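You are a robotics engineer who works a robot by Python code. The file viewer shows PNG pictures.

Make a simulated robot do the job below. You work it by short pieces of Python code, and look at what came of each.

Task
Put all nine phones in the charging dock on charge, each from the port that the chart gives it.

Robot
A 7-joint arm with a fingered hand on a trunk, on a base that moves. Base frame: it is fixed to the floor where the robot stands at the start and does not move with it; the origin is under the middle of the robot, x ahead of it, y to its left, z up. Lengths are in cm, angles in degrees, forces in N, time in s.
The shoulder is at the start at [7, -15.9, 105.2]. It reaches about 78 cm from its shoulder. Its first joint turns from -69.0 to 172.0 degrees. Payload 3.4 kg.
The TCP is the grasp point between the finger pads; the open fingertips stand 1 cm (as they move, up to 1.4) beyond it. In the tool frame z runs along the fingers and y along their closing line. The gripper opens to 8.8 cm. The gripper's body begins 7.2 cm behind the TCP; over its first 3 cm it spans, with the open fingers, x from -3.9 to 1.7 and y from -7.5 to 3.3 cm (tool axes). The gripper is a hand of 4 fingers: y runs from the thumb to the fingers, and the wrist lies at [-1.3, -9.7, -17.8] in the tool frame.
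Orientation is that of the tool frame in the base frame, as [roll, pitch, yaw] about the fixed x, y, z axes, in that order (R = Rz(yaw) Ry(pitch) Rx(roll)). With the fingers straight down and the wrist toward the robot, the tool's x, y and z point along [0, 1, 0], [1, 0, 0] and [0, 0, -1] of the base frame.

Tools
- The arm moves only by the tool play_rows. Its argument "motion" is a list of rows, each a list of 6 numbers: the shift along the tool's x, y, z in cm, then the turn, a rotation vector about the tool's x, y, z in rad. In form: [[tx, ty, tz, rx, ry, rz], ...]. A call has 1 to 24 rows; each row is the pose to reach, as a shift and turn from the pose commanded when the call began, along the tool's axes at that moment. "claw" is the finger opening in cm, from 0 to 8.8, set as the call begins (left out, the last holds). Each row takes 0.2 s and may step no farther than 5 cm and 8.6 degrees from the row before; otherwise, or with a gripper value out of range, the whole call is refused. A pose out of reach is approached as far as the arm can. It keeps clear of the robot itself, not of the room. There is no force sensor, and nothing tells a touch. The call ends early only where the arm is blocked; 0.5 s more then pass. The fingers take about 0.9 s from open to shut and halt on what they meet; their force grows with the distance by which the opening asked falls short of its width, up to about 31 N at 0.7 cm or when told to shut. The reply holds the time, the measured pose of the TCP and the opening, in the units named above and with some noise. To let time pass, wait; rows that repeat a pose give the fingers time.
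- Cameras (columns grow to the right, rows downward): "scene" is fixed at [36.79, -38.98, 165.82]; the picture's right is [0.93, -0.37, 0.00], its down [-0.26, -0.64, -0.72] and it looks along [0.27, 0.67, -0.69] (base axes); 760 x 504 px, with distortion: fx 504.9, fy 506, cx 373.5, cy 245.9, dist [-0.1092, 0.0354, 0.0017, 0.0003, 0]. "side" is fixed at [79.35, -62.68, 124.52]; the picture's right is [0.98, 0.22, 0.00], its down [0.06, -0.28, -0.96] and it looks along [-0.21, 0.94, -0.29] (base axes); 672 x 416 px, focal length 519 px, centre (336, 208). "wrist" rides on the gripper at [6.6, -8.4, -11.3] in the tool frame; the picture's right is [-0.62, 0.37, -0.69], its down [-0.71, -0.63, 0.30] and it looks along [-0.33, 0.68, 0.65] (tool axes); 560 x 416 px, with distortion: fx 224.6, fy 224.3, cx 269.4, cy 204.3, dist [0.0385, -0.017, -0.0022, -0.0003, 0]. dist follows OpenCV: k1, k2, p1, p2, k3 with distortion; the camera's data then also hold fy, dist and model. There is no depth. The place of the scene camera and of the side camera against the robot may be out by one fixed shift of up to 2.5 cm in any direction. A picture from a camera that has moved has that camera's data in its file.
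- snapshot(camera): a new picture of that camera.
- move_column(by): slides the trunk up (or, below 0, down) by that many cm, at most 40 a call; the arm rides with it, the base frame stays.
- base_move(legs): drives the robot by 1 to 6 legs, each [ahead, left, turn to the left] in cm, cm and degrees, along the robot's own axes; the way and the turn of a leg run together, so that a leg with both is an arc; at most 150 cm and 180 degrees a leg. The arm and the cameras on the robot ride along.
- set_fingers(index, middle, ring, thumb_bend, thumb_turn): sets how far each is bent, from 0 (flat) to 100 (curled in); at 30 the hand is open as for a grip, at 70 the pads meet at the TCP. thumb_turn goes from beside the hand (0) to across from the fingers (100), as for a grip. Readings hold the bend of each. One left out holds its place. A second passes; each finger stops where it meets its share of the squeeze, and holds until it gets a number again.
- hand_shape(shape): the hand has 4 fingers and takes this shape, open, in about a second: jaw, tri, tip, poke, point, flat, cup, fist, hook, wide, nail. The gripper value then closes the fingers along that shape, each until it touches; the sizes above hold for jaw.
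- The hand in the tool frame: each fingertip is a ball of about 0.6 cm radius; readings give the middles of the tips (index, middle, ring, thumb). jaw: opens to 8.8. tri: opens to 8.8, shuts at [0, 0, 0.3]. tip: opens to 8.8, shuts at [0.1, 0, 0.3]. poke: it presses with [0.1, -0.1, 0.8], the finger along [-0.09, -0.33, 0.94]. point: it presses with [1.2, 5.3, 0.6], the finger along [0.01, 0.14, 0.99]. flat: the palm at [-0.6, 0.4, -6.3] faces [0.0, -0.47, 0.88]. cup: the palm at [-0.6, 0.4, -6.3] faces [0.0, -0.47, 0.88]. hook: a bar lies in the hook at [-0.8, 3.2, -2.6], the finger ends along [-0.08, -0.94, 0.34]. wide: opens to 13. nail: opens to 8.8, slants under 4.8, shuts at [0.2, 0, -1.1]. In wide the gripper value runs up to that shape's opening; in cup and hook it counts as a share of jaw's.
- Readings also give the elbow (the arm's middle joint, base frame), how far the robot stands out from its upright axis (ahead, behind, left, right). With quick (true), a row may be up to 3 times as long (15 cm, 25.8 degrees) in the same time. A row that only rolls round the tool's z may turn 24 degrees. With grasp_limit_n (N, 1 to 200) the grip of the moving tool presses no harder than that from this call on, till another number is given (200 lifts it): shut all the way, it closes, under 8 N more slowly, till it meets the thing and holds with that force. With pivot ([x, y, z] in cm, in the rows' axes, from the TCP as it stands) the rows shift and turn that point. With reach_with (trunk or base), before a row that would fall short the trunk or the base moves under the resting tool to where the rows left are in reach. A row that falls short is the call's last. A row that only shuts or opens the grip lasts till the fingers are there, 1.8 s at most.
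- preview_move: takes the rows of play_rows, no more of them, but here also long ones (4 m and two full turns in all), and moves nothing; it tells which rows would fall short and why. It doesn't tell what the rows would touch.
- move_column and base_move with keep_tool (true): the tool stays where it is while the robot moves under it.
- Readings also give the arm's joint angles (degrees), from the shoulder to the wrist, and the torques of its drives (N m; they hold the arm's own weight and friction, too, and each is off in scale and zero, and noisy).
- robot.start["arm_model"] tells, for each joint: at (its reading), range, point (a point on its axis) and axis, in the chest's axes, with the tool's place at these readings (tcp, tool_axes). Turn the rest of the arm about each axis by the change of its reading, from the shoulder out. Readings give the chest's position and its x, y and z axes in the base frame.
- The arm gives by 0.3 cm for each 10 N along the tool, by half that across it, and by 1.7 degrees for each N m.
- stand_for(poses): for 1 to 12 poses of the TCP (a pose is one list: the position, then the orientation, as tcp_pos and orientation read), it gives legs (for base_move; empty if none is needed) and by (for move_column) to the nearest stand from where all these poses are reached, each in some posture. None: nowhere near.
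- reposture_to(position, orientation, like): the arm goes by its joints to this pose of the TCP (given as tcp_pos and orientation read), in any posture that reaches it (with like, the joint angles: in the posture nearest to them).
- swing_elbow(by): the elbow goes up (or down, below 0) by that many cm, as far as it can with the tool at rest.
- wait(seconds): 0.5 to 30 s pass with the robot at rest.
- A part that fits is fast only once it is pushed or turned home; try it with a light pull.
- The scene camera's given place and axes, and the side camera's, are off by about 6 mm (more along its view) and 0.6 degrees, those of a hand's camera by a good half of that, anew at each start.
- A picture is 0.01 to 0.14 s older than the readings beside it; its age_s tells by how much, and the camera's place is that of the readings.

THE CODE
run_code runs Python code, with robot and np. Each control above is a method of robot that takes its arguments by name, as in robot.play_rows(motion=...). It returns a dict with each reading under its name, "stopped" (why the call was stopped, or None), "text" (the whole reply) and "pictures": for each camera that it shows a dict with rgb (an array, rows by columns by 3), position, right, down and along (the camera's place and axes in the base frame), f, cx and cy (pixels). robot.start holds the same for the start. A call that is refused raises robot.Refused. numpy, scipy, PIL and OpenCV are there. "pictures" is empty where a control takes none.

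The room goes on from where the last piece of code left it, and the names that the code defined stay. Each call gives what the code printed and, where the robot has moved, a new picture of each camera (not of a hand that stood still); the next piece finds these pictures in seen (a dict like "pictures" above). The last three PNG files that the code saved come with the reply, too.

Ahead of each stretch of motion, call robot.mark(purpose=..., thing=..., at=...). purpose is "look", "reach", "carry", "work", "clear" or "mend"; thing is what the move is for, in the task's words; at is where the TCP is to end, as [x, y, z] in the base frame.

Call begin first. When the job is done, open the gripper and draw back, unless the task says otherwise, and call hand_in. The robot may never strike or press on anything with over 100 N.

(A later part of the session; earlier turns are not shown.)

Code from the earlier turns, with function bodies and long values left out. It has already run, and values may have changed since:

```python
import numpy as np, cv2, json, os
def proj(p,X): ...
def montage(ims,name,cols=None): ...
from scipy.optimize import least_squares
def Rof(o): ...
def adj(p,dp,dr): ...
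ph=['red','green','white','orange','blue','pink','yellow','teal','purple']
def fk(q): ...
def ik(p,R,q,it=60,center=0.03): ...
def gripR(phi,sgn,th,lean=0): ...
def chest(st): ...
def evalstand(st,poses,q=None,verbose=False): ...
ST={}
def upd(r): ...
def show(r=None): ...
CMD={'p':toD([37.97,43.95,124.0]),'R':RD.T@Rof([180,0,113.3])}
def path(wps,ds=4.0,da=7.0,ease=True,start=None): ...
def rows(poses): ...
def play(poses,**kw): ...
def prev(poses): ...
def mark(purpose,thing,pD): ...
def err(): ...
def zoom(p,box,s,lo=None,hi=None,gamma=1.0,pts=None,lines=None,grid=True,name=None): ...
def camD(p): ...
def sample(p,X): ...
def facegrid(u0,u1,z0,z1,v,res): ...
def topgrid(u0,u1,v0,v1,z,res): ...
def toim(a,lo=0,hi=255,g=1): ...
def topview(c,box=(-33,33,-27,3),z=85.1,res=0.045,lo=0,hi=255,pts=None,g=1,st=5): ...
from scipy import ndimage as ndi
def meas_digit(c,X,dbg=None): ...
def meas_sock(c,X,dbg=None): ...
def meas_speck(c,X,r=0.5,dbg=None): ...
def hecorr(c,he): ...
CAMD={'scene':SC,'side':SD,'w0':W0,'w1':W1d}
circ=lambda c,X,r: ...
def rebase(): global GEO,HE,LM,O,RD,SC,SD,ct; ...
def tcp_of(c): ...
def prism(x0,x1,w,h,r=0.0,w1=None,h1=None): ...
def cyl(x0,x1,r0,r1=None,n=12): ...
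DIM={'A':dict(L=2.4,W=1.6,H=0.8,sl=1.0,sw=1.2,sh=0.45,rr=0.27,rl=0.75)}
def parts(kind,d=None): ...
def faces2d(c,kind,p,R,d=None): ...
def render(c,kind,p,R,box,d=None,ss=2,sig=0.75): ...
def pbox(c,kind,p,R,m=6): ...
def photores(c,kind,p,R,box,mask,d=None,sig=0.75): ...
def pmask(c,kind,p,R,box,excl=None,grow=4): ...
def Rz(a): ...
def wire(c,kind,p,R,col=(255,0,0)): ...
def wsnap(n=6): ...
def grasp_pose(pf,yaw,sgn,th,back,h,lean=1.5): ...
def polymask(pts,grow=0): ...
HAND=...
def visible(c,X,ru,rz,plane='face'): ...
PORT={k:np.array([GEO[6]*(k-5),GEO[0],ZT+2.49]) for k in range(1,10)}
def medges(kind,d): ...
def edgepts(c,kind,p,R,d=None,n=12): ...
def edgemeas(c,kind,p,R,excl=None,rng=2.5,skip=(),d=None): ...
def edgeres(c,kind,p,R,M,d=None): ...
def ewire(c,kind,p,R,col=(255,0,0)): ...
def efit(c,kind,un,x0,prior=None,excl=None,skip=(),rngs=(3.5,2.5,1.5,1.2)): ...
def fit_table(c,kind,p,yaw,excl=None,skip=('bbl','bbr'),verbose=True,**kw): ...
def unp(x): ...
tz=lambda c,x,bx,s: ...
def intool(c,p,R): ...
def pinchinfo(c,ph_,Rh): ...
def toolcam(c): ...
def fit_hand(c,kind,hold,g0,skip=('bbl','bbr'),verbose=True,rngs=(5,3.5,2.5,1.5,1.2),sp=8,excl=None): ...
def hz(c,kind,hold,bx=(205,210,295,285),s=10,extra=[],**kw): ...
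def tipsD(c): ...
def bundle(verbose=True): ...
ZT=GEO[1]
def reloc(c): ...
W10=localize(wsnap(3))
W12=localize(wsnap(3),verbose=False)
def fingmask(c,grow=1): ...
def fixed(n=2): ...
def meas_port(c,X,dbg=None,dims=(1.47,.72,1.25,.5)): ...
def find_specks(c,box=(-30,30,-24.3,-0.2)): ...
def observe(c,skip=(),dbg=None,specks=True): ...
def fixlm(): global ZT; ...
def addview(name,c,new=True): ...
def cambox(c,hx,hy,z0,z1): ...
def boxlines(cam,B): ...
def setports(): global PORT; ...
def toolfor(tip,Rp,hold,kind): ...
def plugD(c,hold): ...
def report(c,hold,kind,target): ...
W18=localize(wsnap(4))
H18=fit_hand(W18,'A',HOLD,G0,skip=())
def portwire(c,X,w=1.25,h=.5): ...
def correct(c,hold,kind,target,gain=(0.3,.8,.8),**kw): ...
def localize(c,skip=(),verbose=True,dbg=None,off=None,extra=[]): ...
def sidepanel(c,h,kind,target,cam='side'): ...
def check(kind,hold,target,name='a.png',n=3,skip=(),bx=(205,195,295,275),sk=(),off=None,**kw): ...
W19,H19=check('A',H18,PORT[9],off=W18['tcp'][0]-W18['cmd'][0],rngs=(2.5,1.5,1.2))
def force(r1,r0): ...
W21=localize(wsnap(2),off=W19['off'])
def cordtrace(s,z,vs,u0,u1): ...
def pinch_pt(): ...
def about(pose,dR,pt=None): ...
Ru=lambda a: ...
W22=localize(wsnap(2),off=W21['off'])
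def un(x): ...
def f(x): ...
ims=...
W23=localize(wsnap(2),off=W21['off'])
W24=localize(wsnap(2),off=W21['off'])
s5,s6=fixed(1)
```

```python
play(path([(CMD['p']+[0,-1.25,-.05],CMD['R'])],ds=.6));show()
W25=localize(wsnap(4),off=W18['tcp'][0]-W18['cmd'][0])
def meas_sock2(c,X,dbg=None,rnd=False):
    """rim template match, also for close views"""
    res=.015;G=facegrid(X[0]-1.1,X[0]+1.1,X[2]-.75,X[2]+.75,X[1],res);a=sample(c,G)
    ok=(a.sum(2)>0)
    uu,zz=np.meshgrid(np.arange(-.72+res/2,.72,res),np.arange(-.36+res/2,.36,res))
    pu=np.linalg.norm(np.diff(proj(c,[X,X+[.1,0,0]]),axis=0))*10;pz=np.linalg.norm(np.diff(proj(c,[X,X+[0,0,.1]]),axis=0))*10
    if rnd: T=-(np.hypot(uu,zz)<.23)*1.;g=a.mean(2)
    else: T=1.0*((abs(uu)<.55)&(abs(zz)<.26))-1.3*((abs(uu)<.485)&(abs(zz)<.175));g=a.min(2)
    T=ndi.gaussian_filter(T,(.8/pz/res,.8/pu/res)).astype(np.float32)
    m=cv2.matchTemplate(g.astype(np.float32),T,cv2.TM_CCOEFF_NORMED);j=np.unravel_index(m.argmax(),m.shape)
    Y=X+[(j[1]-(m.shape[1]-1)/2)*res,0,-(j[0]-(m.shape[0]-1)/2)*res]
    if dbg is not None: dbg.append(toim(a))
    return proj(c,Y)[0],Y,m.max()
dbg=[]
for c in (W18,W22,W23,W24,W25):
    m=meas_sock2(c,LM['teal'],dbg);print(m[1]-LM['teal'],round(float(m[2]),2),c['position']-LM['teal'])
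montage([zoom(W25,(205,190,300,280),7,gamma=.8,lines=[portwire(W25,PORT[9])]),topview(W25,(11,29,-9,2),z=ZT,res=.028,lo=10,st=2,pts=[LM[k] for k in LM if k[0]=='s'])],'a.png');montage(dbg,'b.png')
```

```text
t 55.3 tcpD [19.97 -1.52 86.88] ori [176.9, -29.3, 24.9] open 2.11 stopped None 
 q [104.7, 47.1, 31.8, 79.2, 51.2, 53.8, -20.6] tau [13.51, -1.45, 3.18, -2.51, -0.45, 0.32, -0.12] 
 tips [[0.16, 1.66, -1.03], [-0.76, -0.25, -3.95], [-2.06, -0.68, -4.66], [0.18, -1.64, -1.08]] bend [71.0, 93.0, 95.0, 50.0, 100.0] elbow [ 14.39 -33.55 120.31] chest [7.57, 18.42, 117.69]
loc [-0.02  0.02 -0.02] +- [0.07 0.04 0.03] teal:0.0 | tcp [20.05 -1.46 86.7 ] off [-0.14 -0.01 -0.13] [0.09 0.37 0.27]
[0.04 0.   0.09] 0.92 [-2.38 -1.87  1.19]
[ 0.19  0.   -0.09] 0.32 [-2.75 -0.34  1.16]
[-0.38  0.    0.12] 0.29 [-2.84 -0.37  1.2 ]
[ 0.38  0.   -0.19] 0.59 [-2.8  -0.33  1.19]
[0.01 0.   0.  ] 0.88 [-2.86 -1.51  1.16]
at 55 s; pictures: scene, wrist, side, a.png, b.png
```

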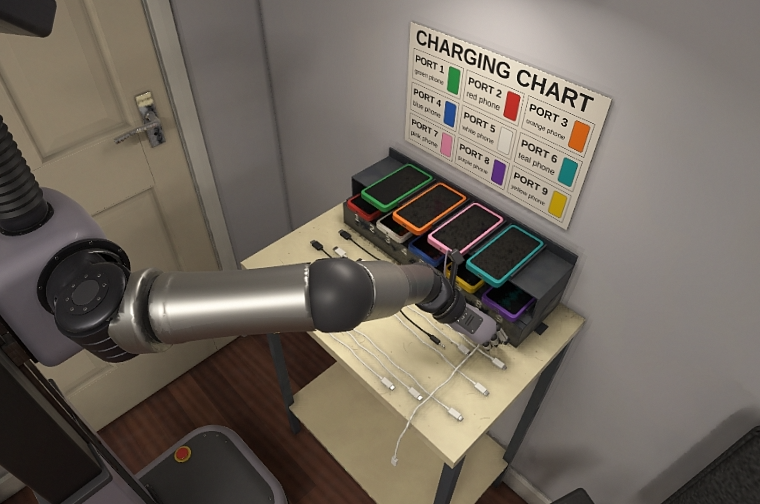

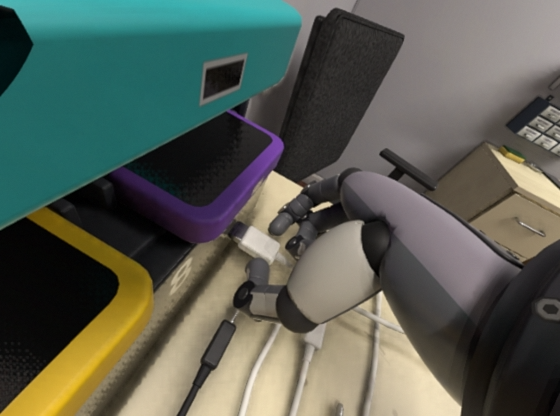

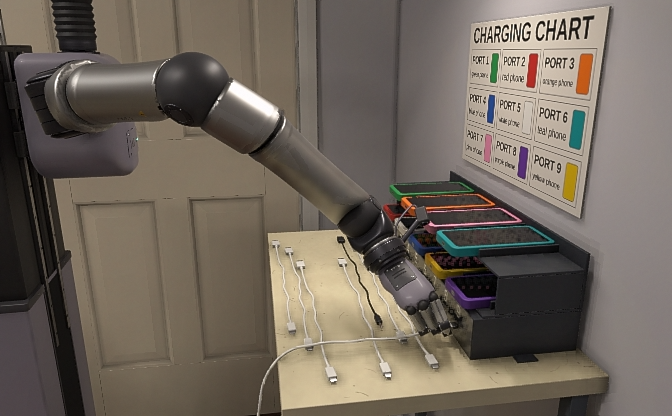

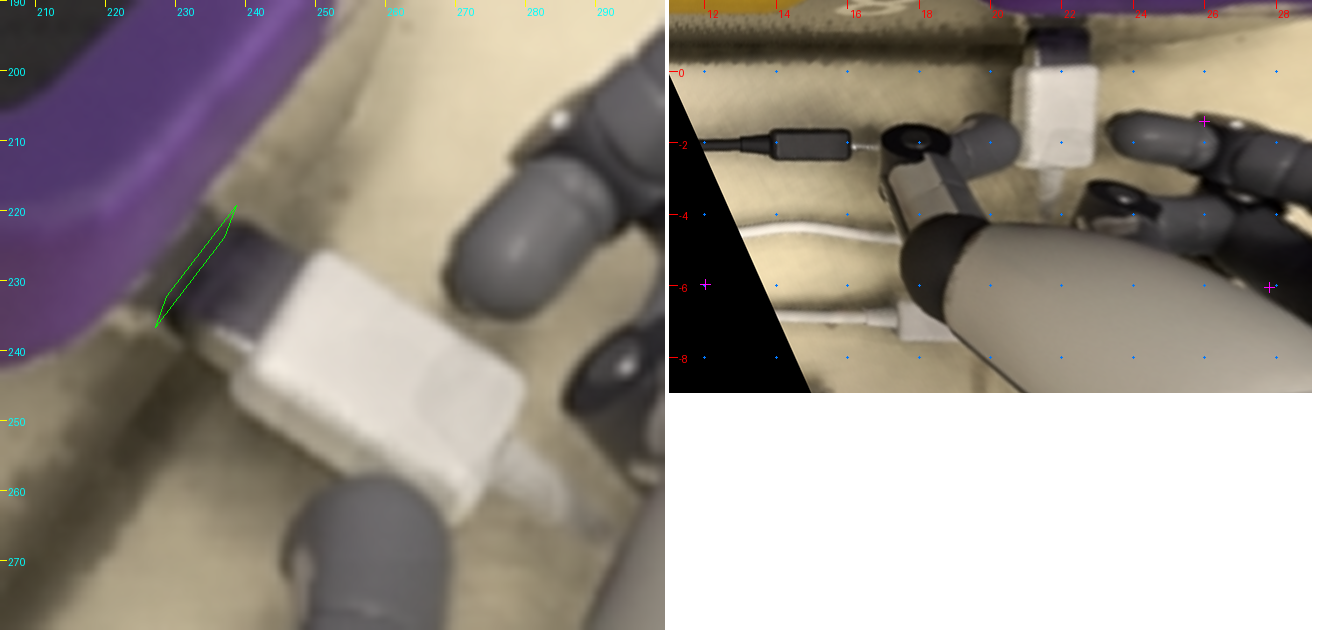

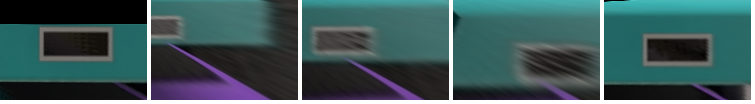

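```python
def medges(kind,d):
    L,W,H,sl,sw,sh=[d[k] for k in('L','W','H','sl','sw','sh')];r=d.get('r',.1);E=[]
    X,Y,Z=np.eye(3)
    def add(nm,a,b,n1,n2,r): E.append((nm,np.array(a,float),np.array(b,float),n1,n2,r))
    for s,nm in((1,'l'),(-1,'r')):
        add('bt'+nm,(-L+.25,s*W/2,H/2),(-.2,s*W/2,H/2),Z,s*Y,r);add('bb'+nm,(-L+.25,s*W/2,-H/2),(-.2,s*W/2,-H/2),-Z,s*Y,r)
        if kind!='R':
            m=.2 if kind=='A' else .14
            add('st'+nm,(m,s*sw/2,sh/2),(sl-m,s*sw/2,sh/2),Z,s*Y,d.get('rs',.03));add('sb'+nm,(m,s*sw/2,-sh/2),(sl-m,s*sw/2,-sh/2),-Z,s*Y,d.get('rs',.03))
    w=sw/2-.1 if kind!='R' else W/2-.17
    add('btf',(0,-w,H/2),(0,w,H/2),Z,X,r);add('btb',(-L,-W/2+.2,H/2),(-L,W/2-.2,H/2),Z,-X,r)
    if kind=='R':
        add('sl',(.3,0,0),(sl-.2,0,0),'+',None,sw/2);add('sr',(.3,0,0),(sl-.2,0,0),'-',None,sw/2);add('sf',(sl,0,0),(sl,0,0),'cap',X,sw/2*.6)
    else: add('stf',(sl,-sw/2+.15,sh/2),(sl,sw/2-.15,sh/2),Z,X,.03)
    return E
DIM['C']=dict(L=2.1,W=1.2,H=.62,sl=.7,sw=.84,sh=.26,r=.07,rr=.25,rl=.9)
DIM['R']=dict(L=2.1,W=.88,H=.88,sl=1.4,sw=.35,sh=.35,r=.09,rr=.28,rl=.9)
V=[CAMD['w15'],CAMD['w16'],CAMD['w17']]
BP={}
for kind,sets in [('C',{'B7':(19.3,-6.85,0),'B2':(18.9,-20.4,0),'B8':(25.7,-4.6,0),'B5':(26.6,-11.2,0)}),('R',{'B6':(13.7,-9.1,0),'B9':(15.65,-2.15,0)})]:
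    xs={k:fit_table(V[0],kind,v[:2],v[2],HAND,rngs=(5,3.5,2.5,1.5)) for k,v in sets.items()}
    keys=['L','W','H','sl','sw','sh'];x=np.r_[[DIM[kind][k] for k in keys],np.concatenate(list(xs.values()))]
    def unp(x):
        d=dict(DIM[kind],**dict(zip(keys,x[:6])));return d,[(np.array([a[0],a[1],ZT+d['H']/2]),Rz(a[2])) for a in x[6:].reshape(-1,3)]
    x00=x.copy()
    for rg in(3,2,1.5,1.2):
        d,ps=unp(x);jobs=[(c,i,edgemeas(c,kind,*ps[i],HAND,rg,('bbl','bbr'),d)) for i,k in enumerate(sets) for c in V+[CAMD['w13']]]
        def f(x):
            d,ps=unp(x);return np.concatenate([edgeres(c,kind,*ps[i],M,d) for c,i,M in jobs]+[(x[:6]-x00[:6])/[.1,.1,.06,.1,.05,.03]])
        s=least_squares(f,x,loss='cauchy',f_scale=1.5);x=s.x
    print(kind,x);DIM[kind],ps=unp(x);BP.update({k:(kind,)+p for k,p in zip(sets,ps)})
c=CAMD['w17'];L_=sum([ewire(c,*v) for v in BP.values()],[])
montage([zoom(c,(0,125,190,295),5,lines=L_),zoom(c,(290,320,360,405),8,lines=L_)],'a.png')
```

```text
plug on table [19.18 -6.9   0.57] +- [0.01 0.01 0.82] rms 0.50 14
plug on table [ 18.92 -20.43  -1.8 ] +- [0.01 0.01 0.49] rms 0.51 16
plug on table [25.71 -4.67  1.9 ] +- [0.03 0.03 1.34] rms 0.43 11
plug on table [ 26.59 -11.23   1.39] +- [0.03 0.01 0.74] rms 0.36 11
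C [  2.13   1.19   0.61   0.63   0.84   0.26  19.22  -6.92   1.09  18.98 -20.44  -1.47  25.75  -4.66   2.01  26.64 -11.23   1.17]
plug on table [13.91 -9.21  1.39] +- [0.01 0.01 0.43] rms 0.90 15
plug on table [15.72 -2.27  3.06] +- [0.01 0.01 0.59] rms 0.31 12
R [ 2.23  0.85  0.6   1.4   0.24  0.35 13.96 -9.08  0.72 15.82 -2.01  0.9 ]
at 55 s; pictures: a.png
```

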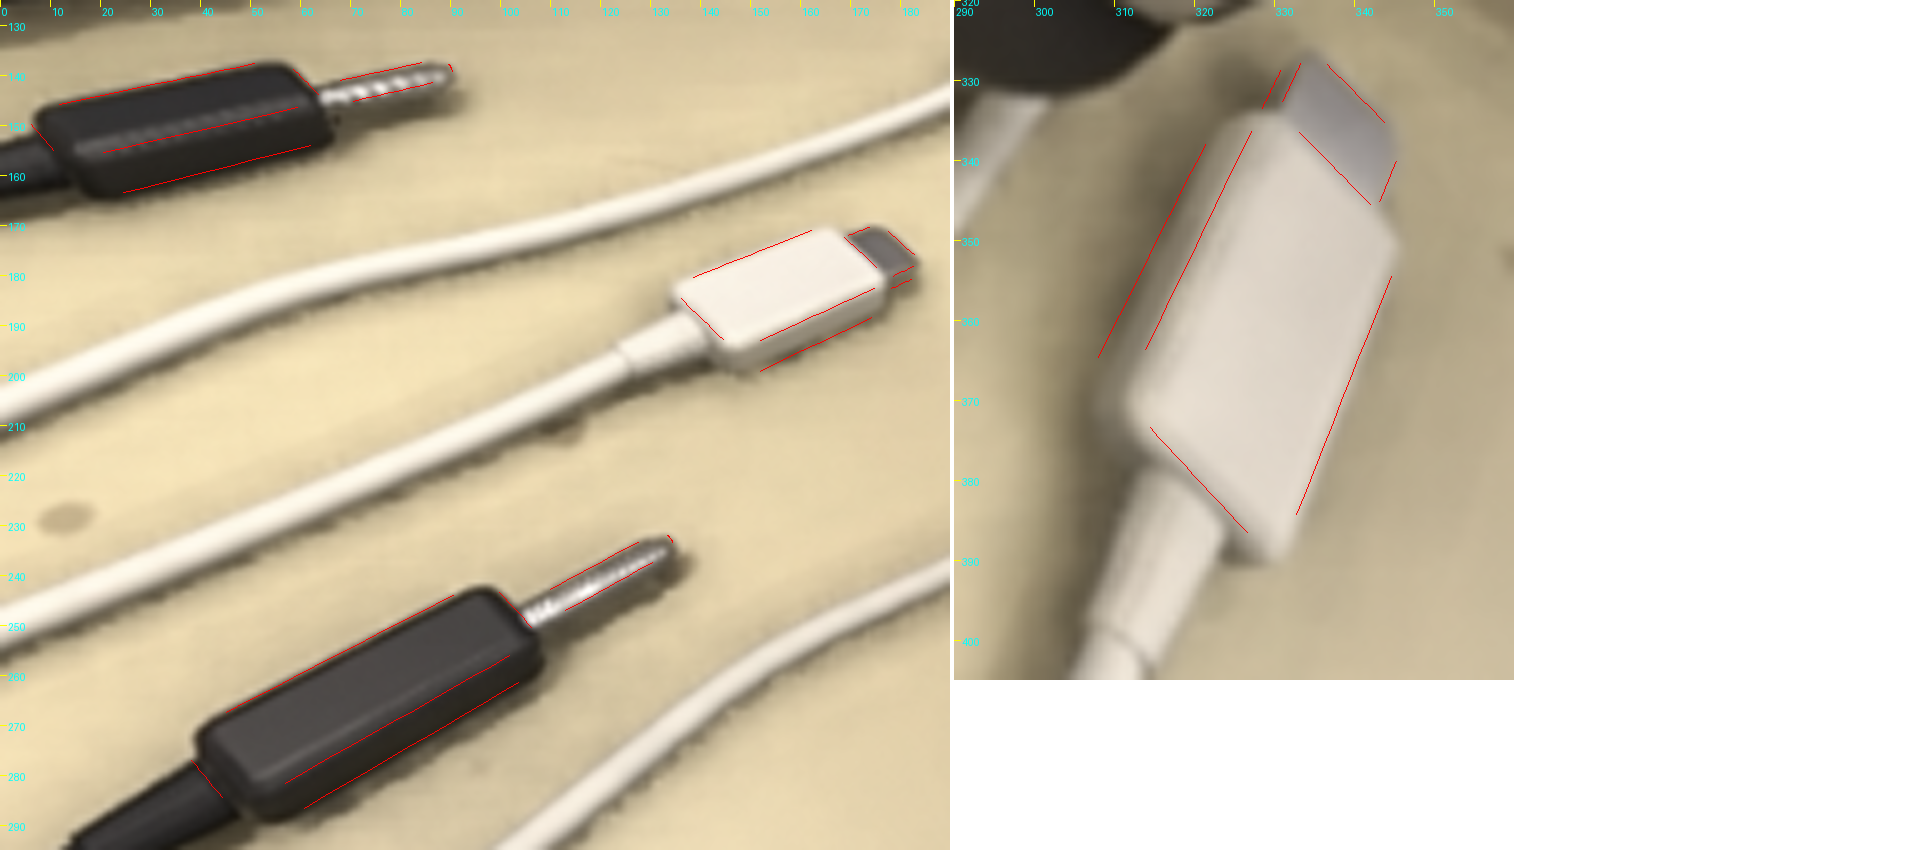

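```python
DIM['C'].update(L=2.13,W=1.19,H=.62,sl=.66,sw=.84,sh=.26);DIM['R'].update(L=2.2,W=.86,H=.8,sl=1.4,sw=.35,sh=.35)
def fit_port(c,kind,X,depth0,excl=None,skip=('stf','bbl','bbr'),rngs=(4,2.5,1.5,1.2),verbose=True):
    """plug standing in a socket: depth, du, dz at the mouth, roll, pitch, yaw"""
    def un(x):
        R=Rz(90)@Rof(x[3:]);return X+[x[1],0,x[2]]-R[:,0]*(DIM[kind]['sl']-x[0]),R
    pr=lambda x:np.r_[(x[0]-depth0)/.5,x[1]/.05,x[2]/.03,x[3]/2,x[4]/6,x[5]/4]
    x,sd_,rms=efit(c,kind,un,[depth0,0,0,0,0,0],pr,excl,skip,rngs)
    if verbose: print('depth,du,dz,roll,pitch,yaw',x,'+-',sd_,'rms %.2f'%rms,len(c['M']))
    return x,un(x)
x25,P25=fit_port(W25,'A',PORT[9],.15,fingmask(W25));print(W25['eres'])
print((tipsD(W25)+[0,0,ZT]-P25[0])@P25[1])
zoom(W25,(205,200,300,280),9,gamma=.7,lines=[portwire(W25,PORT[9])]+ewire(W25,'A',*P25),pts=[m[2] for m in W25['M']],name='a.png')
```

```text
depth,du,dz,roll,pitch,yaw [ 0.11 -0.01 -0.01  1.51 -6.39  0.49] +- [0.01 0.02 0.03 1.52 1.72 1.38] rms 0.25 14
[('btl', -0.4), ('btl', 0.3), ('stl', -0.5), ('sbl', 0.1), ('sbl', -0.2), ('btr', -0.2), ('btr', 0.1), ('btr', 0.4), ('str', -0.1), ('str', 0.1), ('btf', -0.2), ('btf', 0.3), ('btb', -0.0), ('btb', -0.0)]
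[[-1.59 -1.62  0.62]
 [-1.69  1.68  0.44]]
at 55 s; pictures: a.png
```

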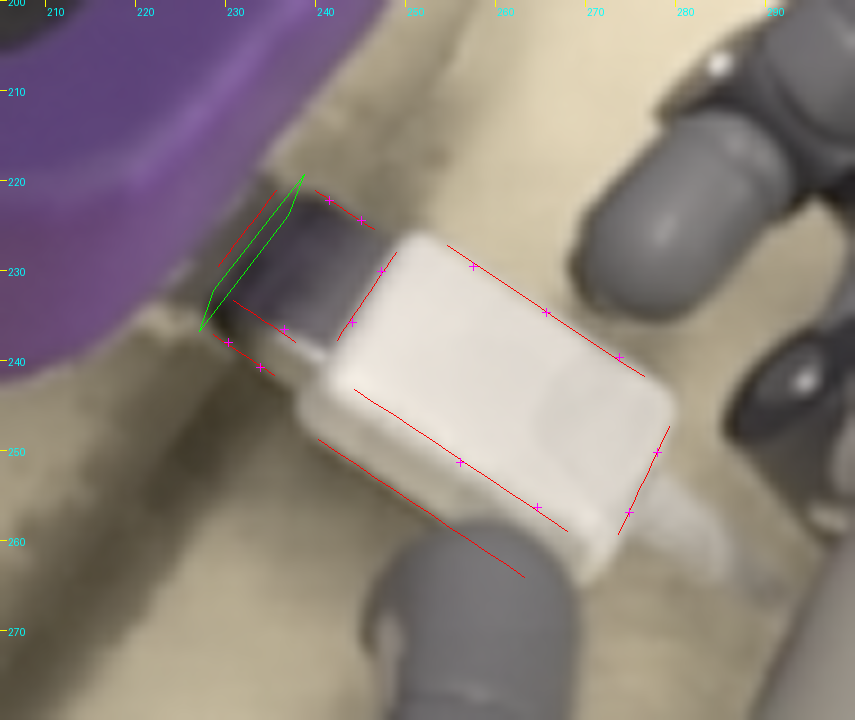

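```python
play(path([(CMD['p']+[.1,.15,-.47],CMD['R'])],ds=.3))
play([(CMD['p'],CMD['R'])],claw=0,grasp_limit_n=12);show();r0=W25['st'];print(force(ST,r0))
W26=localize(wsnap(3),off=W25['off'])
x26,P26=fit_port(W26,'A',PORT[9],.15,fingmask(W26))
print((tipsD(W26)+[0,0,ZT]-P26[0])@P26[1])
zoom(W26,(205,200,300,280),9,gamma=.7,lines=[portwire(W26,PORT[9])]+ewire(W26,'A',*P26),pts=[m[2] for m in W26['M']],name='a.png')
```

```text
t 57.8 tcpD [20.05 -1.47 86.33] ori [176.9, -29.3, 24.9] open 1.2 stopped None 
 q [103.6, 46.7, 31.8, 78.1, 51.1, 53.2, -20.3] tau [13.49, -1.79, 3.45, -2.76, -0.42, 0.19, -0.15] 
 tips [[0.24, 1.13, -1.11], [-0.67, -0.29, -4.57], [-2.1, -0.64, -5.15], [0.23, -1.32, -1.24]] bend [73.0, 98.0, 99.0, 50.0, 100.0] elbow [ 14.15 -33.33 120.06] chest [7.57, 18.43, 117.69]
[ 0.04  1.1  -0.65]
loc [0. 0. 0.] +- [0.08 0.08 0.08]  | tcp [20.12 -1.32 86.23] off [-0.17 -0.02 -0.12] [0.05 0.32 0.28]
depth,du,dz,roll,pitch,yaw [ 0.2  -0.13 -0.01  0.1  -3.96  0.97] +- [0.01 0.03 0.03 1.16 1.33 1.1 ] rms 0.32 13
[[-1.58 -1.27  0.09]
 [-1.69  1.18  0.08]]
at 58 s; pictures: scene, wrist, side, a.png
```

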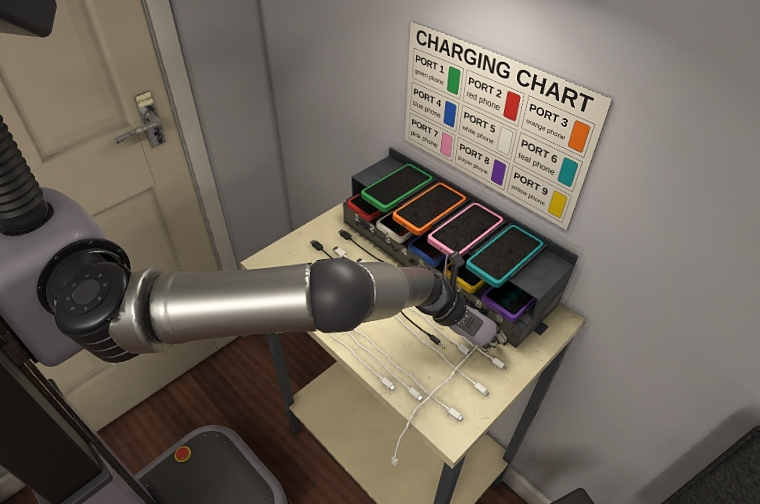

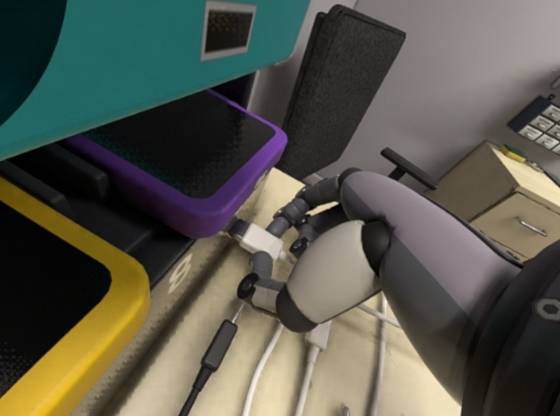

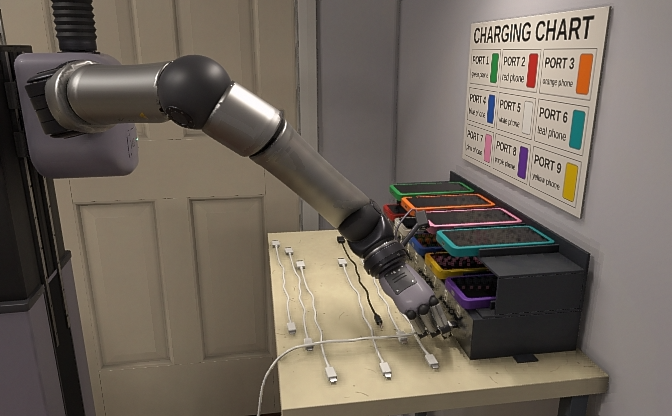

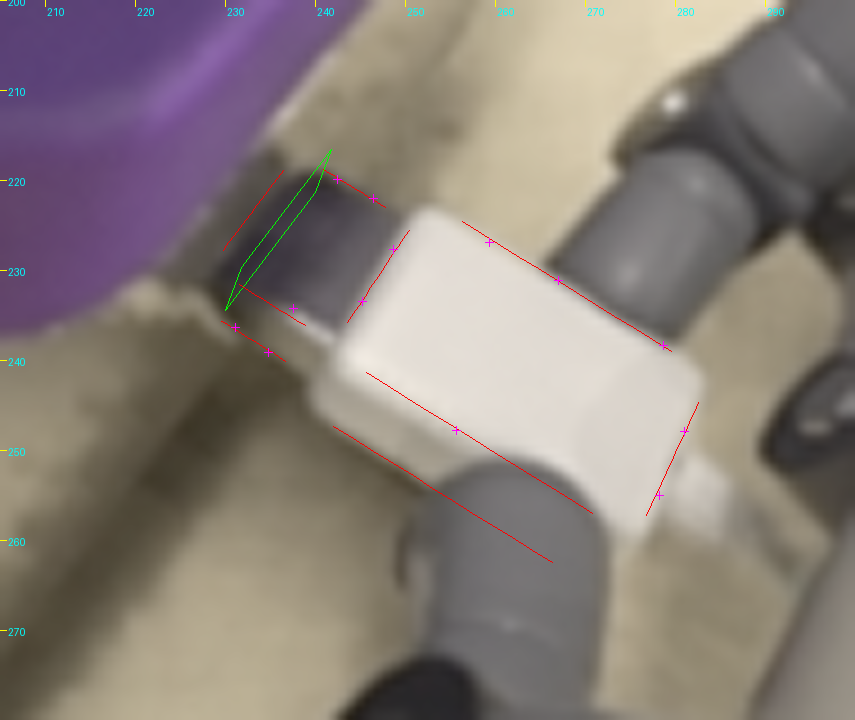

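```python
mark('work','USB plug into port 9',CMD['p']+[0,.9,.15])
r0=dict(ST)
g=about((CMD['p']+[0,.1,.15],CMD['R']),Ru(-2))
play([g,(g[0]+[0,.2,0],g[1]),(g[0]+[0,.4,0],g[1])]);show();print(force(ST,r0))
W27=localize(wsnap(2),off=W25['off'])
H26=intool(W26,*P26);G0=pinchinfo(W26,*H26);H27=fit_hand(W27,'A',H26,G0,skip=('stf',),rngs=(3,2,1.5));report(W27,H27,'A',PORT[9])
hz(W27,'A',H27,(205,200,300,280),8,gamma=.7,extra=[portwire(W27,PORT[9])],name='a.png')
```

```text
t 59.0 tcpD [20.3  -1.18 86.63] ori [176.4, -27.4, 25.0] open 1.13 stopped None 
 q [103.3, 45.5, 32.1, 75.7, 54.4, 53.0, -24.2] tau [15.39, -3.71, 5.27, -4.28, -0.92, -0.61, -0.06] 
 tips [[0.29, 1.04, -1.1], [-0.68, -0.2, -4.86], [-2.09, -0.4, -5.5], [0.03, -1.32, -1.27]] bend [73.0, 100.0, 100.0, 50.0, 100.0] elbow [ 13.92 -33.05 119.95] chest [7.42, 18.57, 117.61]
[ 0.24  7.51 -0.81]
loc [0. 0. 0.] +- [0.08 0.08 0.08]  | tcp [20.17 -0.97 86.37] off [-0.12 -0.13 -0.11] [0.22 0.04 0.26]
in hand d [ 0.12  0.01 -0.07 -2.66  1.14  7.13] +- [0.02 0.03 0.04 1.5  1.66 1.21] rms 0.42 14 tip [ 2.34 -0.44 -0.09]
tip-target [-0.42  0.36  0.06] roll,pitch(down+),yaw [-3.   -0.79  8.08]
at 59 s; pictures: scene, wrist, side, a.png
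```

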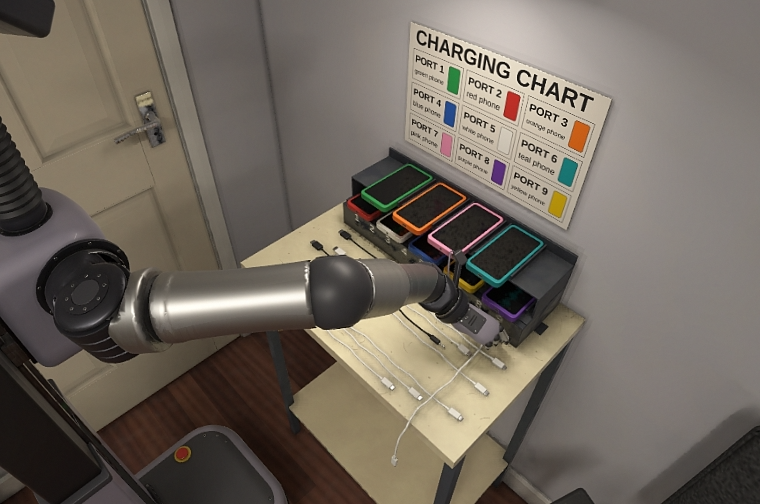

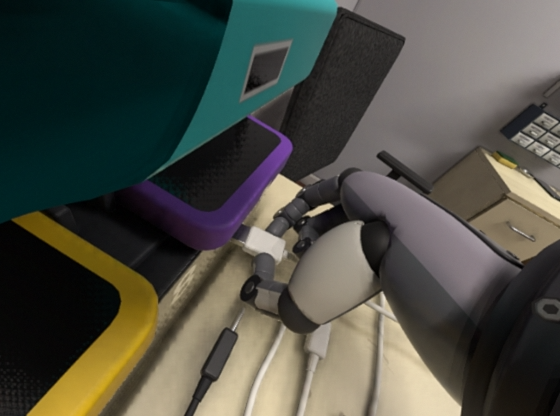

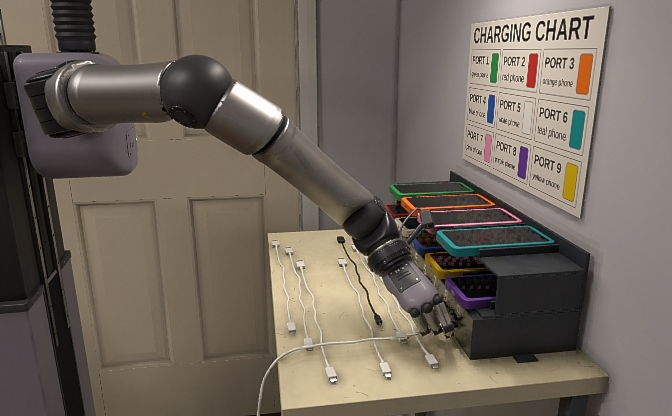

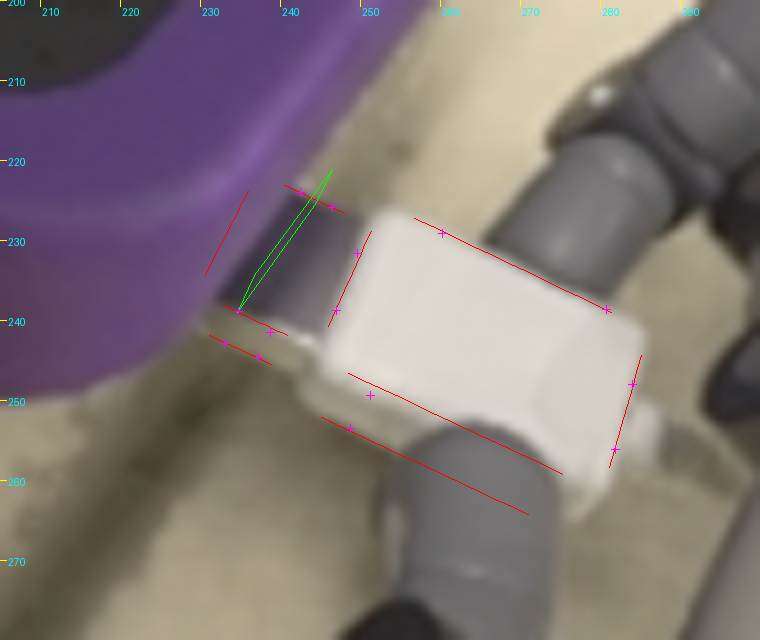

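```python
RIM=(.555,.262,.485,.178)
def rim_edges(c,X,rng=6,inner=True):
    """measured points on the outer and inner borders of a phone socket's rim: list of (3D point, pixel, normal)"""
    img=c.setdefault('_f32',c['avg'].astype(np.float32));out=[];t=np.linspace(-.7,.7,9);s=np.arange(-rng-1.5,rng+1.51,.125)
    for (a,b),pol in ((RIM[:2],-1),(RIM[2:],1)):
        for P,n in [(np.c_[t*a,0*t,0*t+b],(0,0,1)),(np.c_[t*a,0*t,0*t-b],(0,0,-1)),(np.c_[0*t+a,0*t,t*b],(1,0,0)),(np.c_[0*t-a,0*t,t*b],(-1,0,0))]:
            Q=X+P;uv=proj(c,Q)
            if (uv<rng+2).any() or (uv[:,0]>558-rng).any() or (uv[:,1]>414-rng).any(): continue
            tg=uv[-1]-uv[0];nr=np.array([-tg[1],tg[0]])/np.linalg.norm(tg);dn=(proj(c,Q[4]+.07*np.array(n))[0]-uv[4])@nr
            if abs(dn)<1.6: continue
            nr*=np.sign(dn);g=(uv[:,None]+s[None,:,None]*nr-.5).astype(np.float32);pr=cv2.remap(img,g[...,0],g[...,1],cv2.INTER_CUBIC).mean(0).min(1)
            gr=pol*ndi.gaussian_filter1d(pr,3,order=1,mode='nearest')*8;i=np.argmax(gr*(abs(s)<=rng))
            if gr[i]>8: out.append((Q[4],uv[4]+s[i]*nr,nr))
    return out
def refine(c,socks=(),plugs=(),ps=.15,verbose=True):
    """camera refinement from near socket rims and from plugs lying still"""
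    lite={k:v for k,v in c.items() if k in('position','right','down','along','f','fy','cx','cy','dist')};x=np.zeros(6);c1=c;ob=c.get('obs',[])
    ob=[o for o in ob if o[0] not in socks]
    for it,rg in enumerate((5,3,2,1.5)):
        E=[];ctr=[]
        for n in socks:
            if it==0:
                m=meas_sock2(c1,LM[n],rnd=n in('white','pink'))
                if m[2]>.6: ctr.append((LM[n],m[0]))
            elif n in('white','pink'):
                m=meas_sock2(c1,LM[n],rnd=True)
                if m[2]>.6: ctr.append((LM[n],m[0]))
            else: E+=rim_edges(c1,LM[n],rg*2)
        PM=[(BP[n],edgemeas(c1,*BP[n],HAND,rg,('bbl','bbr','sl','sr','sf','btl' if 0 else ''))) for n in plugs]
        def f(x):
            q=adj(lite,x[:3],x[3:]);r=[x[:3]/ps,x[3:]/.08]
            r+=[[(proj(q,Q)[0]-uv)@n/.6] for Q,uv,n in E]+[(proj(q,Q)[0]-uv)/1.5 for Q,uv in ctr]+[edgeres(q,*b,M)/2 for b,M in PM]+[(proj(q,LM[o[0]])[0]-o[1])/o[2]/1.5 for o in ob]
            return np.concatenate(r)
        s=least_squares(f,x,loss='soft_l1');x=s.x;c1=adj(c,x[:3],x[3:])
    c1['tcp']=tcp_of(c1);c1['off']=c1['tcp'][0]-c1['cmd'][0]
    if verbose: print('refine',x[:3],'+-',np.sqrt(np.diag(np.linalg.inv(s.jac.T@s.jac)))[:3],len(E),'res',np.round(s.fun[6:],1),'tcp',c1['tcp'][0],'off',c1['off'])
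    return c1
kd,p_,R_=BP['B9'];x=fit_table(CAMD['w17'],'R',(15.8,-2.15),1,HAND,skip=('bbl','bbr','btr','sl','sr'),rngs=(3,2,1.5));BP['B9']=('R',np.r_[x[:2],ZT+.4],Rz(x[2]))
RR={}
for n,c in [('18',W18),('25',W25),('26',W26),('27',W27)]:
    print(n);RR[n]=refine(c,['teal'])
report(RR['18'],H18,'A',PORT[9]);fit_port(RR['25'],'A',PORT[9],.15,fingmask(W25));report(RR['26'],H26,'A',PORT[9]);report(RR['27'],H27,'A',PORT[9])
montage([topview(c,(12,25,-6,2),z=ZT+.6,res=.03,lo=10,st=1) for c in [CAMD['w15']]+list(RR.values())],'a.png',3)
```

```text
plug on table [15.75 -2.25  0.31] +- [0.01 0.02 1.13] rms 0.42 8
18
refine [-0.04  0.01 -0.1 ] +- [0.02 0.02 0.01] 7 res [ 0.9  0.8  1.3 -0.5 -1.   0.4  0.1 -0.3 -3.7  0.5 -0.1  2.  -0. ] tcp [20.26 -3.43 86.57] off [-0.07 -0.08 -0.2 ]
25
refine [-0.19 -0.1   0.07] +- [0.04 0.02 0.02] 8 res [ 0.5  0.4 -0.1  0.3 -0.4 -0.2  0.3 -0.1] tcp [19.86 -1.55 86.77] off [-0.33 -0.1  -0.05]
26
refine [0. 0. 0.] +- [0.15 0.15 0.15] 0 res [] tcp [20.12 -1.32 86.23] off [-0.17 -0.02 -0.12]
27
refine [-0.07 -0.04 -0.03] +- [0.15 0.04 0.06] 4 res [ 2.2  0.  -1.4  0. ] tcp [20.11 -1.01 86.34] off [-0.18 -0.17 -0.15]
tip-target [ 0.32 -1.92  0.1 ] roll,pitch(down+),yaw [ 5.37 -5.89 -5.54]
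depth,du,dz,roll,pitch,yaw [ 0.01 -0.13 -0.01  0.84 -5.95  0.2 ] +- [0.01 0.03 0.03 1.51 1.4  1.13] rms 0.27 14
tip-target [-0.14  0.19  0.01] roll,pitch(down+),yaw [ 0.1  -3.96  0.97]
tip-target [-0.48  0.32  0.03] roll,pitch(down+),yaw [-3.   -0.79  8.07]
at 59 s; pictures: a.png
```

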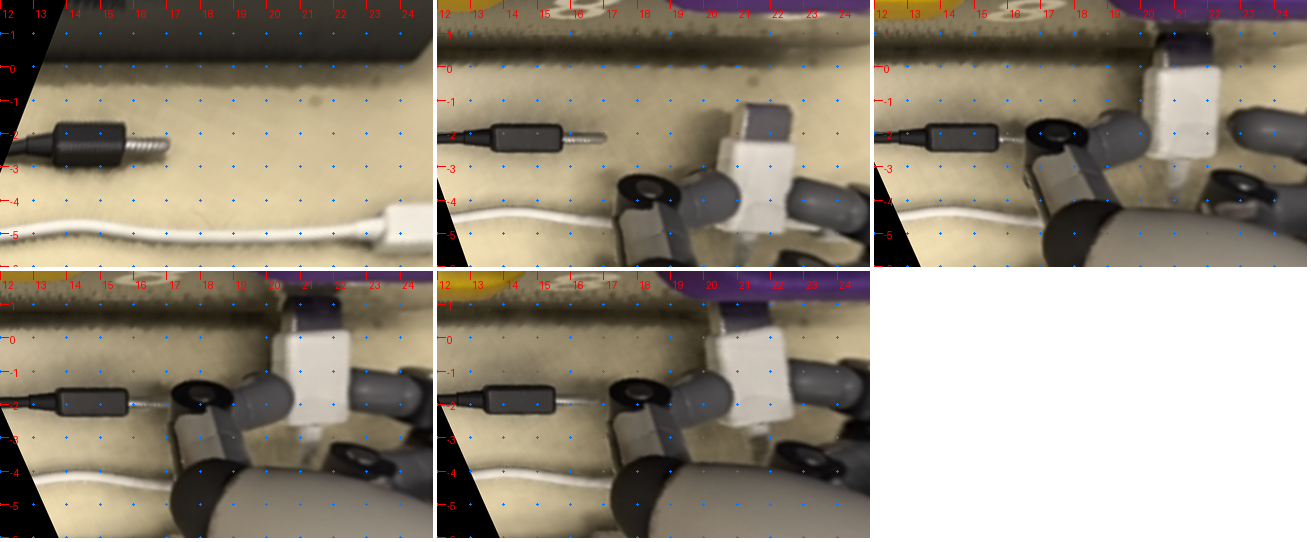

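```python
montage([zoom(W10,(205,340,300,416),6,gamma=.7),zoom(W12,(195,350,280,416),6,gamma=.7),zoom(W12,(328,385,395,416),6,gamma=.7)],'a.png')
montage([zoom(c,(212,203,262,253),9,hi=170,gamma=.7) for c in (W25,W26,W27)],'b.png')
# B9 reference from the view at 2 cm
c=RR['18'];x=fit_table(c,'R',(15.7,-2.15),0,None,skip=('bbl','bbr','sl','sr','sf'),rngs=(3,2,1.5));print(c['eres']);BP['B9']=('R',np.r_[x[:2],ZT+.4],Rz(x[2]))
for n,c in [('25',W25),('26',W26),('27',W27)]:
    x=fit_table(c,'R',(15.75,-2.0),0,None,skip=('bbl','bbr','sl','sr','sf'),rngs=(5,3,2,1.5))
    print(n,'reading',c['st']['p'],'picture pose',tcp_of(hecorr(camD(c['raw']),HE))[0],'used',c['tcp'][0],'cmd',c['cmd'][0])
```

```text
plug on table [15.74 -2.15 -0.23] +- [0.01 0.01 0.65] rms 0.25 10
[('btl', 0.1), ('btl', 0.1), ('btl', 0.1), ('btr', -0.1), ('btr', -0.0), ('btr', -0.1), ('btf', -0.1), ('btf', -0.2), ('btb', 0.5), ('btb', 0.5)]
plug on table [15.87 -2.02 -0.1 ] +- [0.01 0.04 1.89] rms 0.31 9
25 reading [19.97 -1.52 86.88] picture pose [19.97 -1.37 86.79] used [20.05 -1.46 86.7 ] cmd [20.19 -1.45 86.82]
plug on table [15.82 -1.93 -0.76] +- [0.01 0.03 1.32] rms 0.42 9
26 reading [20.05 -1.47 86.33] picture pose [20.04 -1.34 86.24] used [20.12 -1.32 86.23] cmd [20.29 -1.3  86.35]
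plug on table [15.6  -1.82  0.09] +- [0.01 0.02 0.92] rms 0.65 9
27 reading [20.3  -1.18 86.63] picture pose [20.22 -1.25 86.4 ] used [20.17 -0.97 86.37] cmd [20.29 -0.84 86.49]
at 59 s; pictures: a.png, b.png
```

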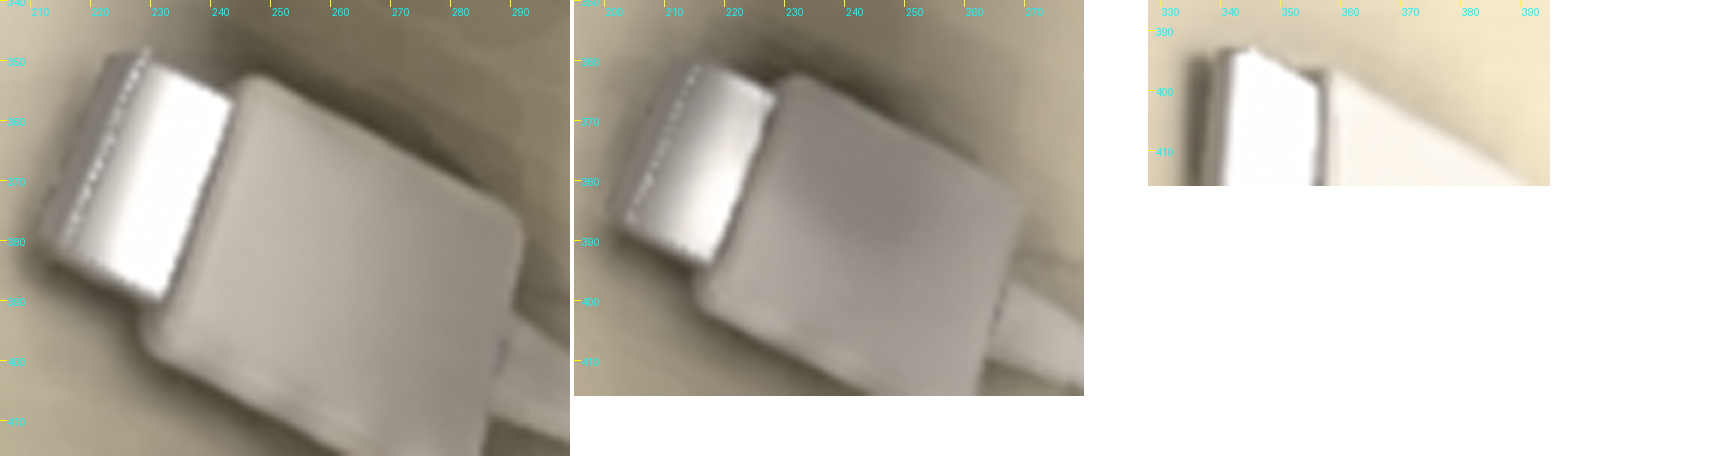

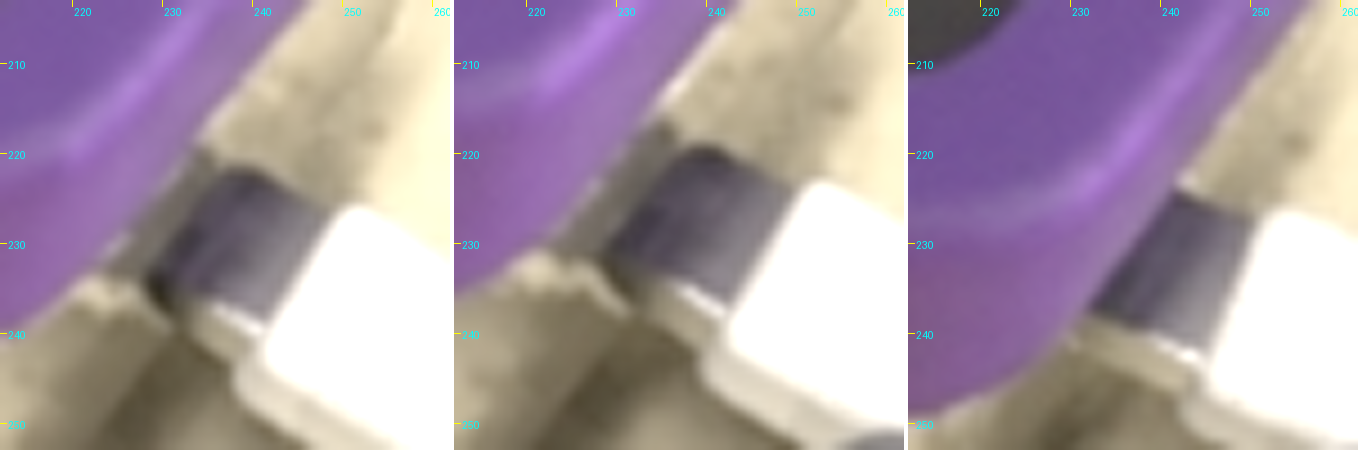

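```python
PH={'a':3.15,'b':.6,'h':.69,'hw':3.7,'ht':.68,'len':14.8,'j':{k:np.zeros(3) for k in ph}}
def occluded(c,Q,own=None):
    """ray test against the phones and the upper shelf"""
    o=c['position'];d=Q-o;hit=np.zeros(len(Q),bool)
    bx=[(k,LM[k]+[-PH['hw']-.1,-.1,-PH['ht']-.1],LM[k]+[PH['hw']+.1,PH['len'],PH['ht']+.1]) for k in ph]+[('shelf',np.array([-25,2.5,96.4]),np.array([25,16,97.3]))]
    for k,lo,hi in bx:
        if k==own: continue
        with np.errstate(divide='ignore',invalid='ignore'): t1=(lo-o)/d;t2=(hi-o)/d
        tn=np.minimum(t1,t2).max(1);tf=np.maximum(t1,t2).min(1);hit|=(tn<tf)&(tf>0)&(tn<.98)
    return hit
def scr_pts(k,P=None):
    P=P or PH;a,b=P['a'],P['b'];du,dv,dy=P['j'][k];t=np.linspace(-.45,.45,7);out=[]
    for u in(-2,-1,0,1,2): out.append((np.c_[u+t,0*t+b],(0,-1)))
    for s in(-1,1):
        for v in(1.7,2.7,3.7,6,9): out.append((np.c_[0*t+s*a,v+t],(s,0)))
    R=Rz(dy);o=np.array([LM[k][0]+du,LM[k][1]+dv,LM[k][2]+P['h']])
    return [(o+np.c_[q,np.zeros(len(q))]@R.T,R@np.r_[n,0]) for q,n in out]
def scr_meas(c,rng=3,maxd=30,names=None,hand=None):
    img=c.setdefault('_f32',c['avg'].astype(np.float32));out=[];hand=HAND if hand is None else hand
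    for k in names or ph:
        for i,(Q,n) in enumerate(scr_pts(k)):
            d=Q[3]-c['position'];dist=np.linalg.norm(d)
            if dist>maxd or -d[2]/dist<.3 or d@c['along']<max(.5*dist,2.5): continue
            rg=max(1.5,rng*10/dist);s=np.arange(-rg-1.5,rg+1.51,.125)
            uv=proj(c,Q)
            if (uv<rg+2).any() or (uv[:,0]>558-rg).any() or (uv[:,1]>414-rg).any() or hand[uv[:,1].astype(int),uv[:,0].astype(int)].any(): continue
            if occluded(c,np.r_[Q[[0,-1]]+.3*n,Q[[0,-1]]-.3*n],k).any(): continue
            tg=uv[-1]-uv[0];nr=np.array([-tg[1],tg[0]])/np.linalg.norm(tg);dn=(proj(c,Q[3]+.3*n)[0]-uv[3])@nr
            if abs(dn)<1.5: continue
            nr*=np.sign(dn);g=(uv[:,None]+s[None,:,None]*nr-.5).astype(np.float32);pr=cv2.remap(img,g[...,0],g[...,1],cv2.INTER_CUBIC).mean(0).max(1)
            gr=ndi.gaussian_filter1d(pr,3,order=1,mode='nearest')*8;j=np.argmax(gr*(abs(s)<=rg))
            if gr[j]>12 and 0<j<len(s)-1 and abs(s[j])<rg-.1: out.append((k,i,uv[3]+s[j]*nr,nr,max(.25,.015*224/dist)))
    return out
Vs=[CAMD[n] for n in('w1','w2','w5','w6','w7','w8','w12','w13')]+[RR['18']]
x=np.r_[PH['a'],PH['b'],PH['h'],np.zeros(27)]
def unp(x): return dict(PH,a=x[0],b=x[1],h=x[2],j=dict(zip(ph,x[3:].reshape(9,3))))
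for rg in(8,4,2.5,2):
    jobs=[(c,scr_meas(c,rg,32)) for c in Vs]
    def f(x):
        P=unp(x);pts={k:scr_pts(k,P) for k in ph}
        return np.concatenate([np.sum((proj(c,[pts[m[0]][m[1]][0][3] for m in M])-np.array([m[2] for m in M]))*np.array([m[3] for m in M]),1)/np.array([m[4] for m in M]) for c,M in jobs if M]+[(x[3:].reshape(9,3)/[.02,.02,.2]).ravel()])
    s=least_squares(f,x,loss='soft_l1');x=s.x;PH=unp(x);print(x[:3],[len(M) for c,M in jobs],np.median(np.abs(s.fun)))
print(x[3:].reshape(9,3).T,{k:LM[k].round(2).tolist() for k in ph})
c=RR['18'];M=scr_meas(c,4);print([(m[0],m[1],round(float((proj(c,scr_pts(m[0])[m[1]][0][3])[0]-m[2])@m[3]),1)) for m in M])
zoom(c,(0,60,290,416),3,lines=[proj(c,q) for k in('yellow','purple') for q,n in scr_pts(k)[:8]+scr_pts(k)[10:13]],pts=[m[2] for m in M],name='a.png')
```

```text
[3.37 0.8  0.69] [52, 0, 9, 0, 0, 0, 0, 54, 9] 0.26947705992945137
[3.37 0.8  0.69] [51, 0, 9, 0, 0, 0, 0, 63, 9] 0.2990016727649687
[3.37 0.79 0.7 ] [51, 0, 9, 0, 0, 0, 0, 63, 10] 0.3810697396832754
[3.37 0.79 0.7 ] [51, 0, 9, 0, 0, 0, 0, 63, 10] 0.40341067472798636
[[-0.   -0.01  0.   -0.01  0.   -0.    0.   -0.   -0.02]
 [ 0.01  0.01  0.01 -0.    0.   -0.   -0.    0.   -0.09]
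 [ 0.01 -0.04 -0.06  0.17 -0.   -0.03 -0.01 -0.   -0.  ]] {'red': [-19.2, 0.01, 92.19], 'green': [-14.41, 0.02, 97.79], 'white': [-9.61, 0.01, 92.19], 'orange': [-4.73, -0.11, 97.79], 'blue': [-0.01, -0.0, 92.19], 'pink': [4.79, 0.02, 97.79], 'yellow': [9.61, 0.01, 92.19], 'teal': [14.39, -0.0, 97.79], 'purple': [19.21, 0.01, 92.19]}
[('purple', 0, 0.0), ('purple', 1, 0.1), ('purple', 2, -0.0), ('purple', 3, -0.1), ('purple', 4, -0.1), ('purple', 5, -0.5), ('purple', 6, -0.4), ('purple', 10, -0.5), ('purple', 11, -0.4)]
at 59 s; pictures: a.png
```

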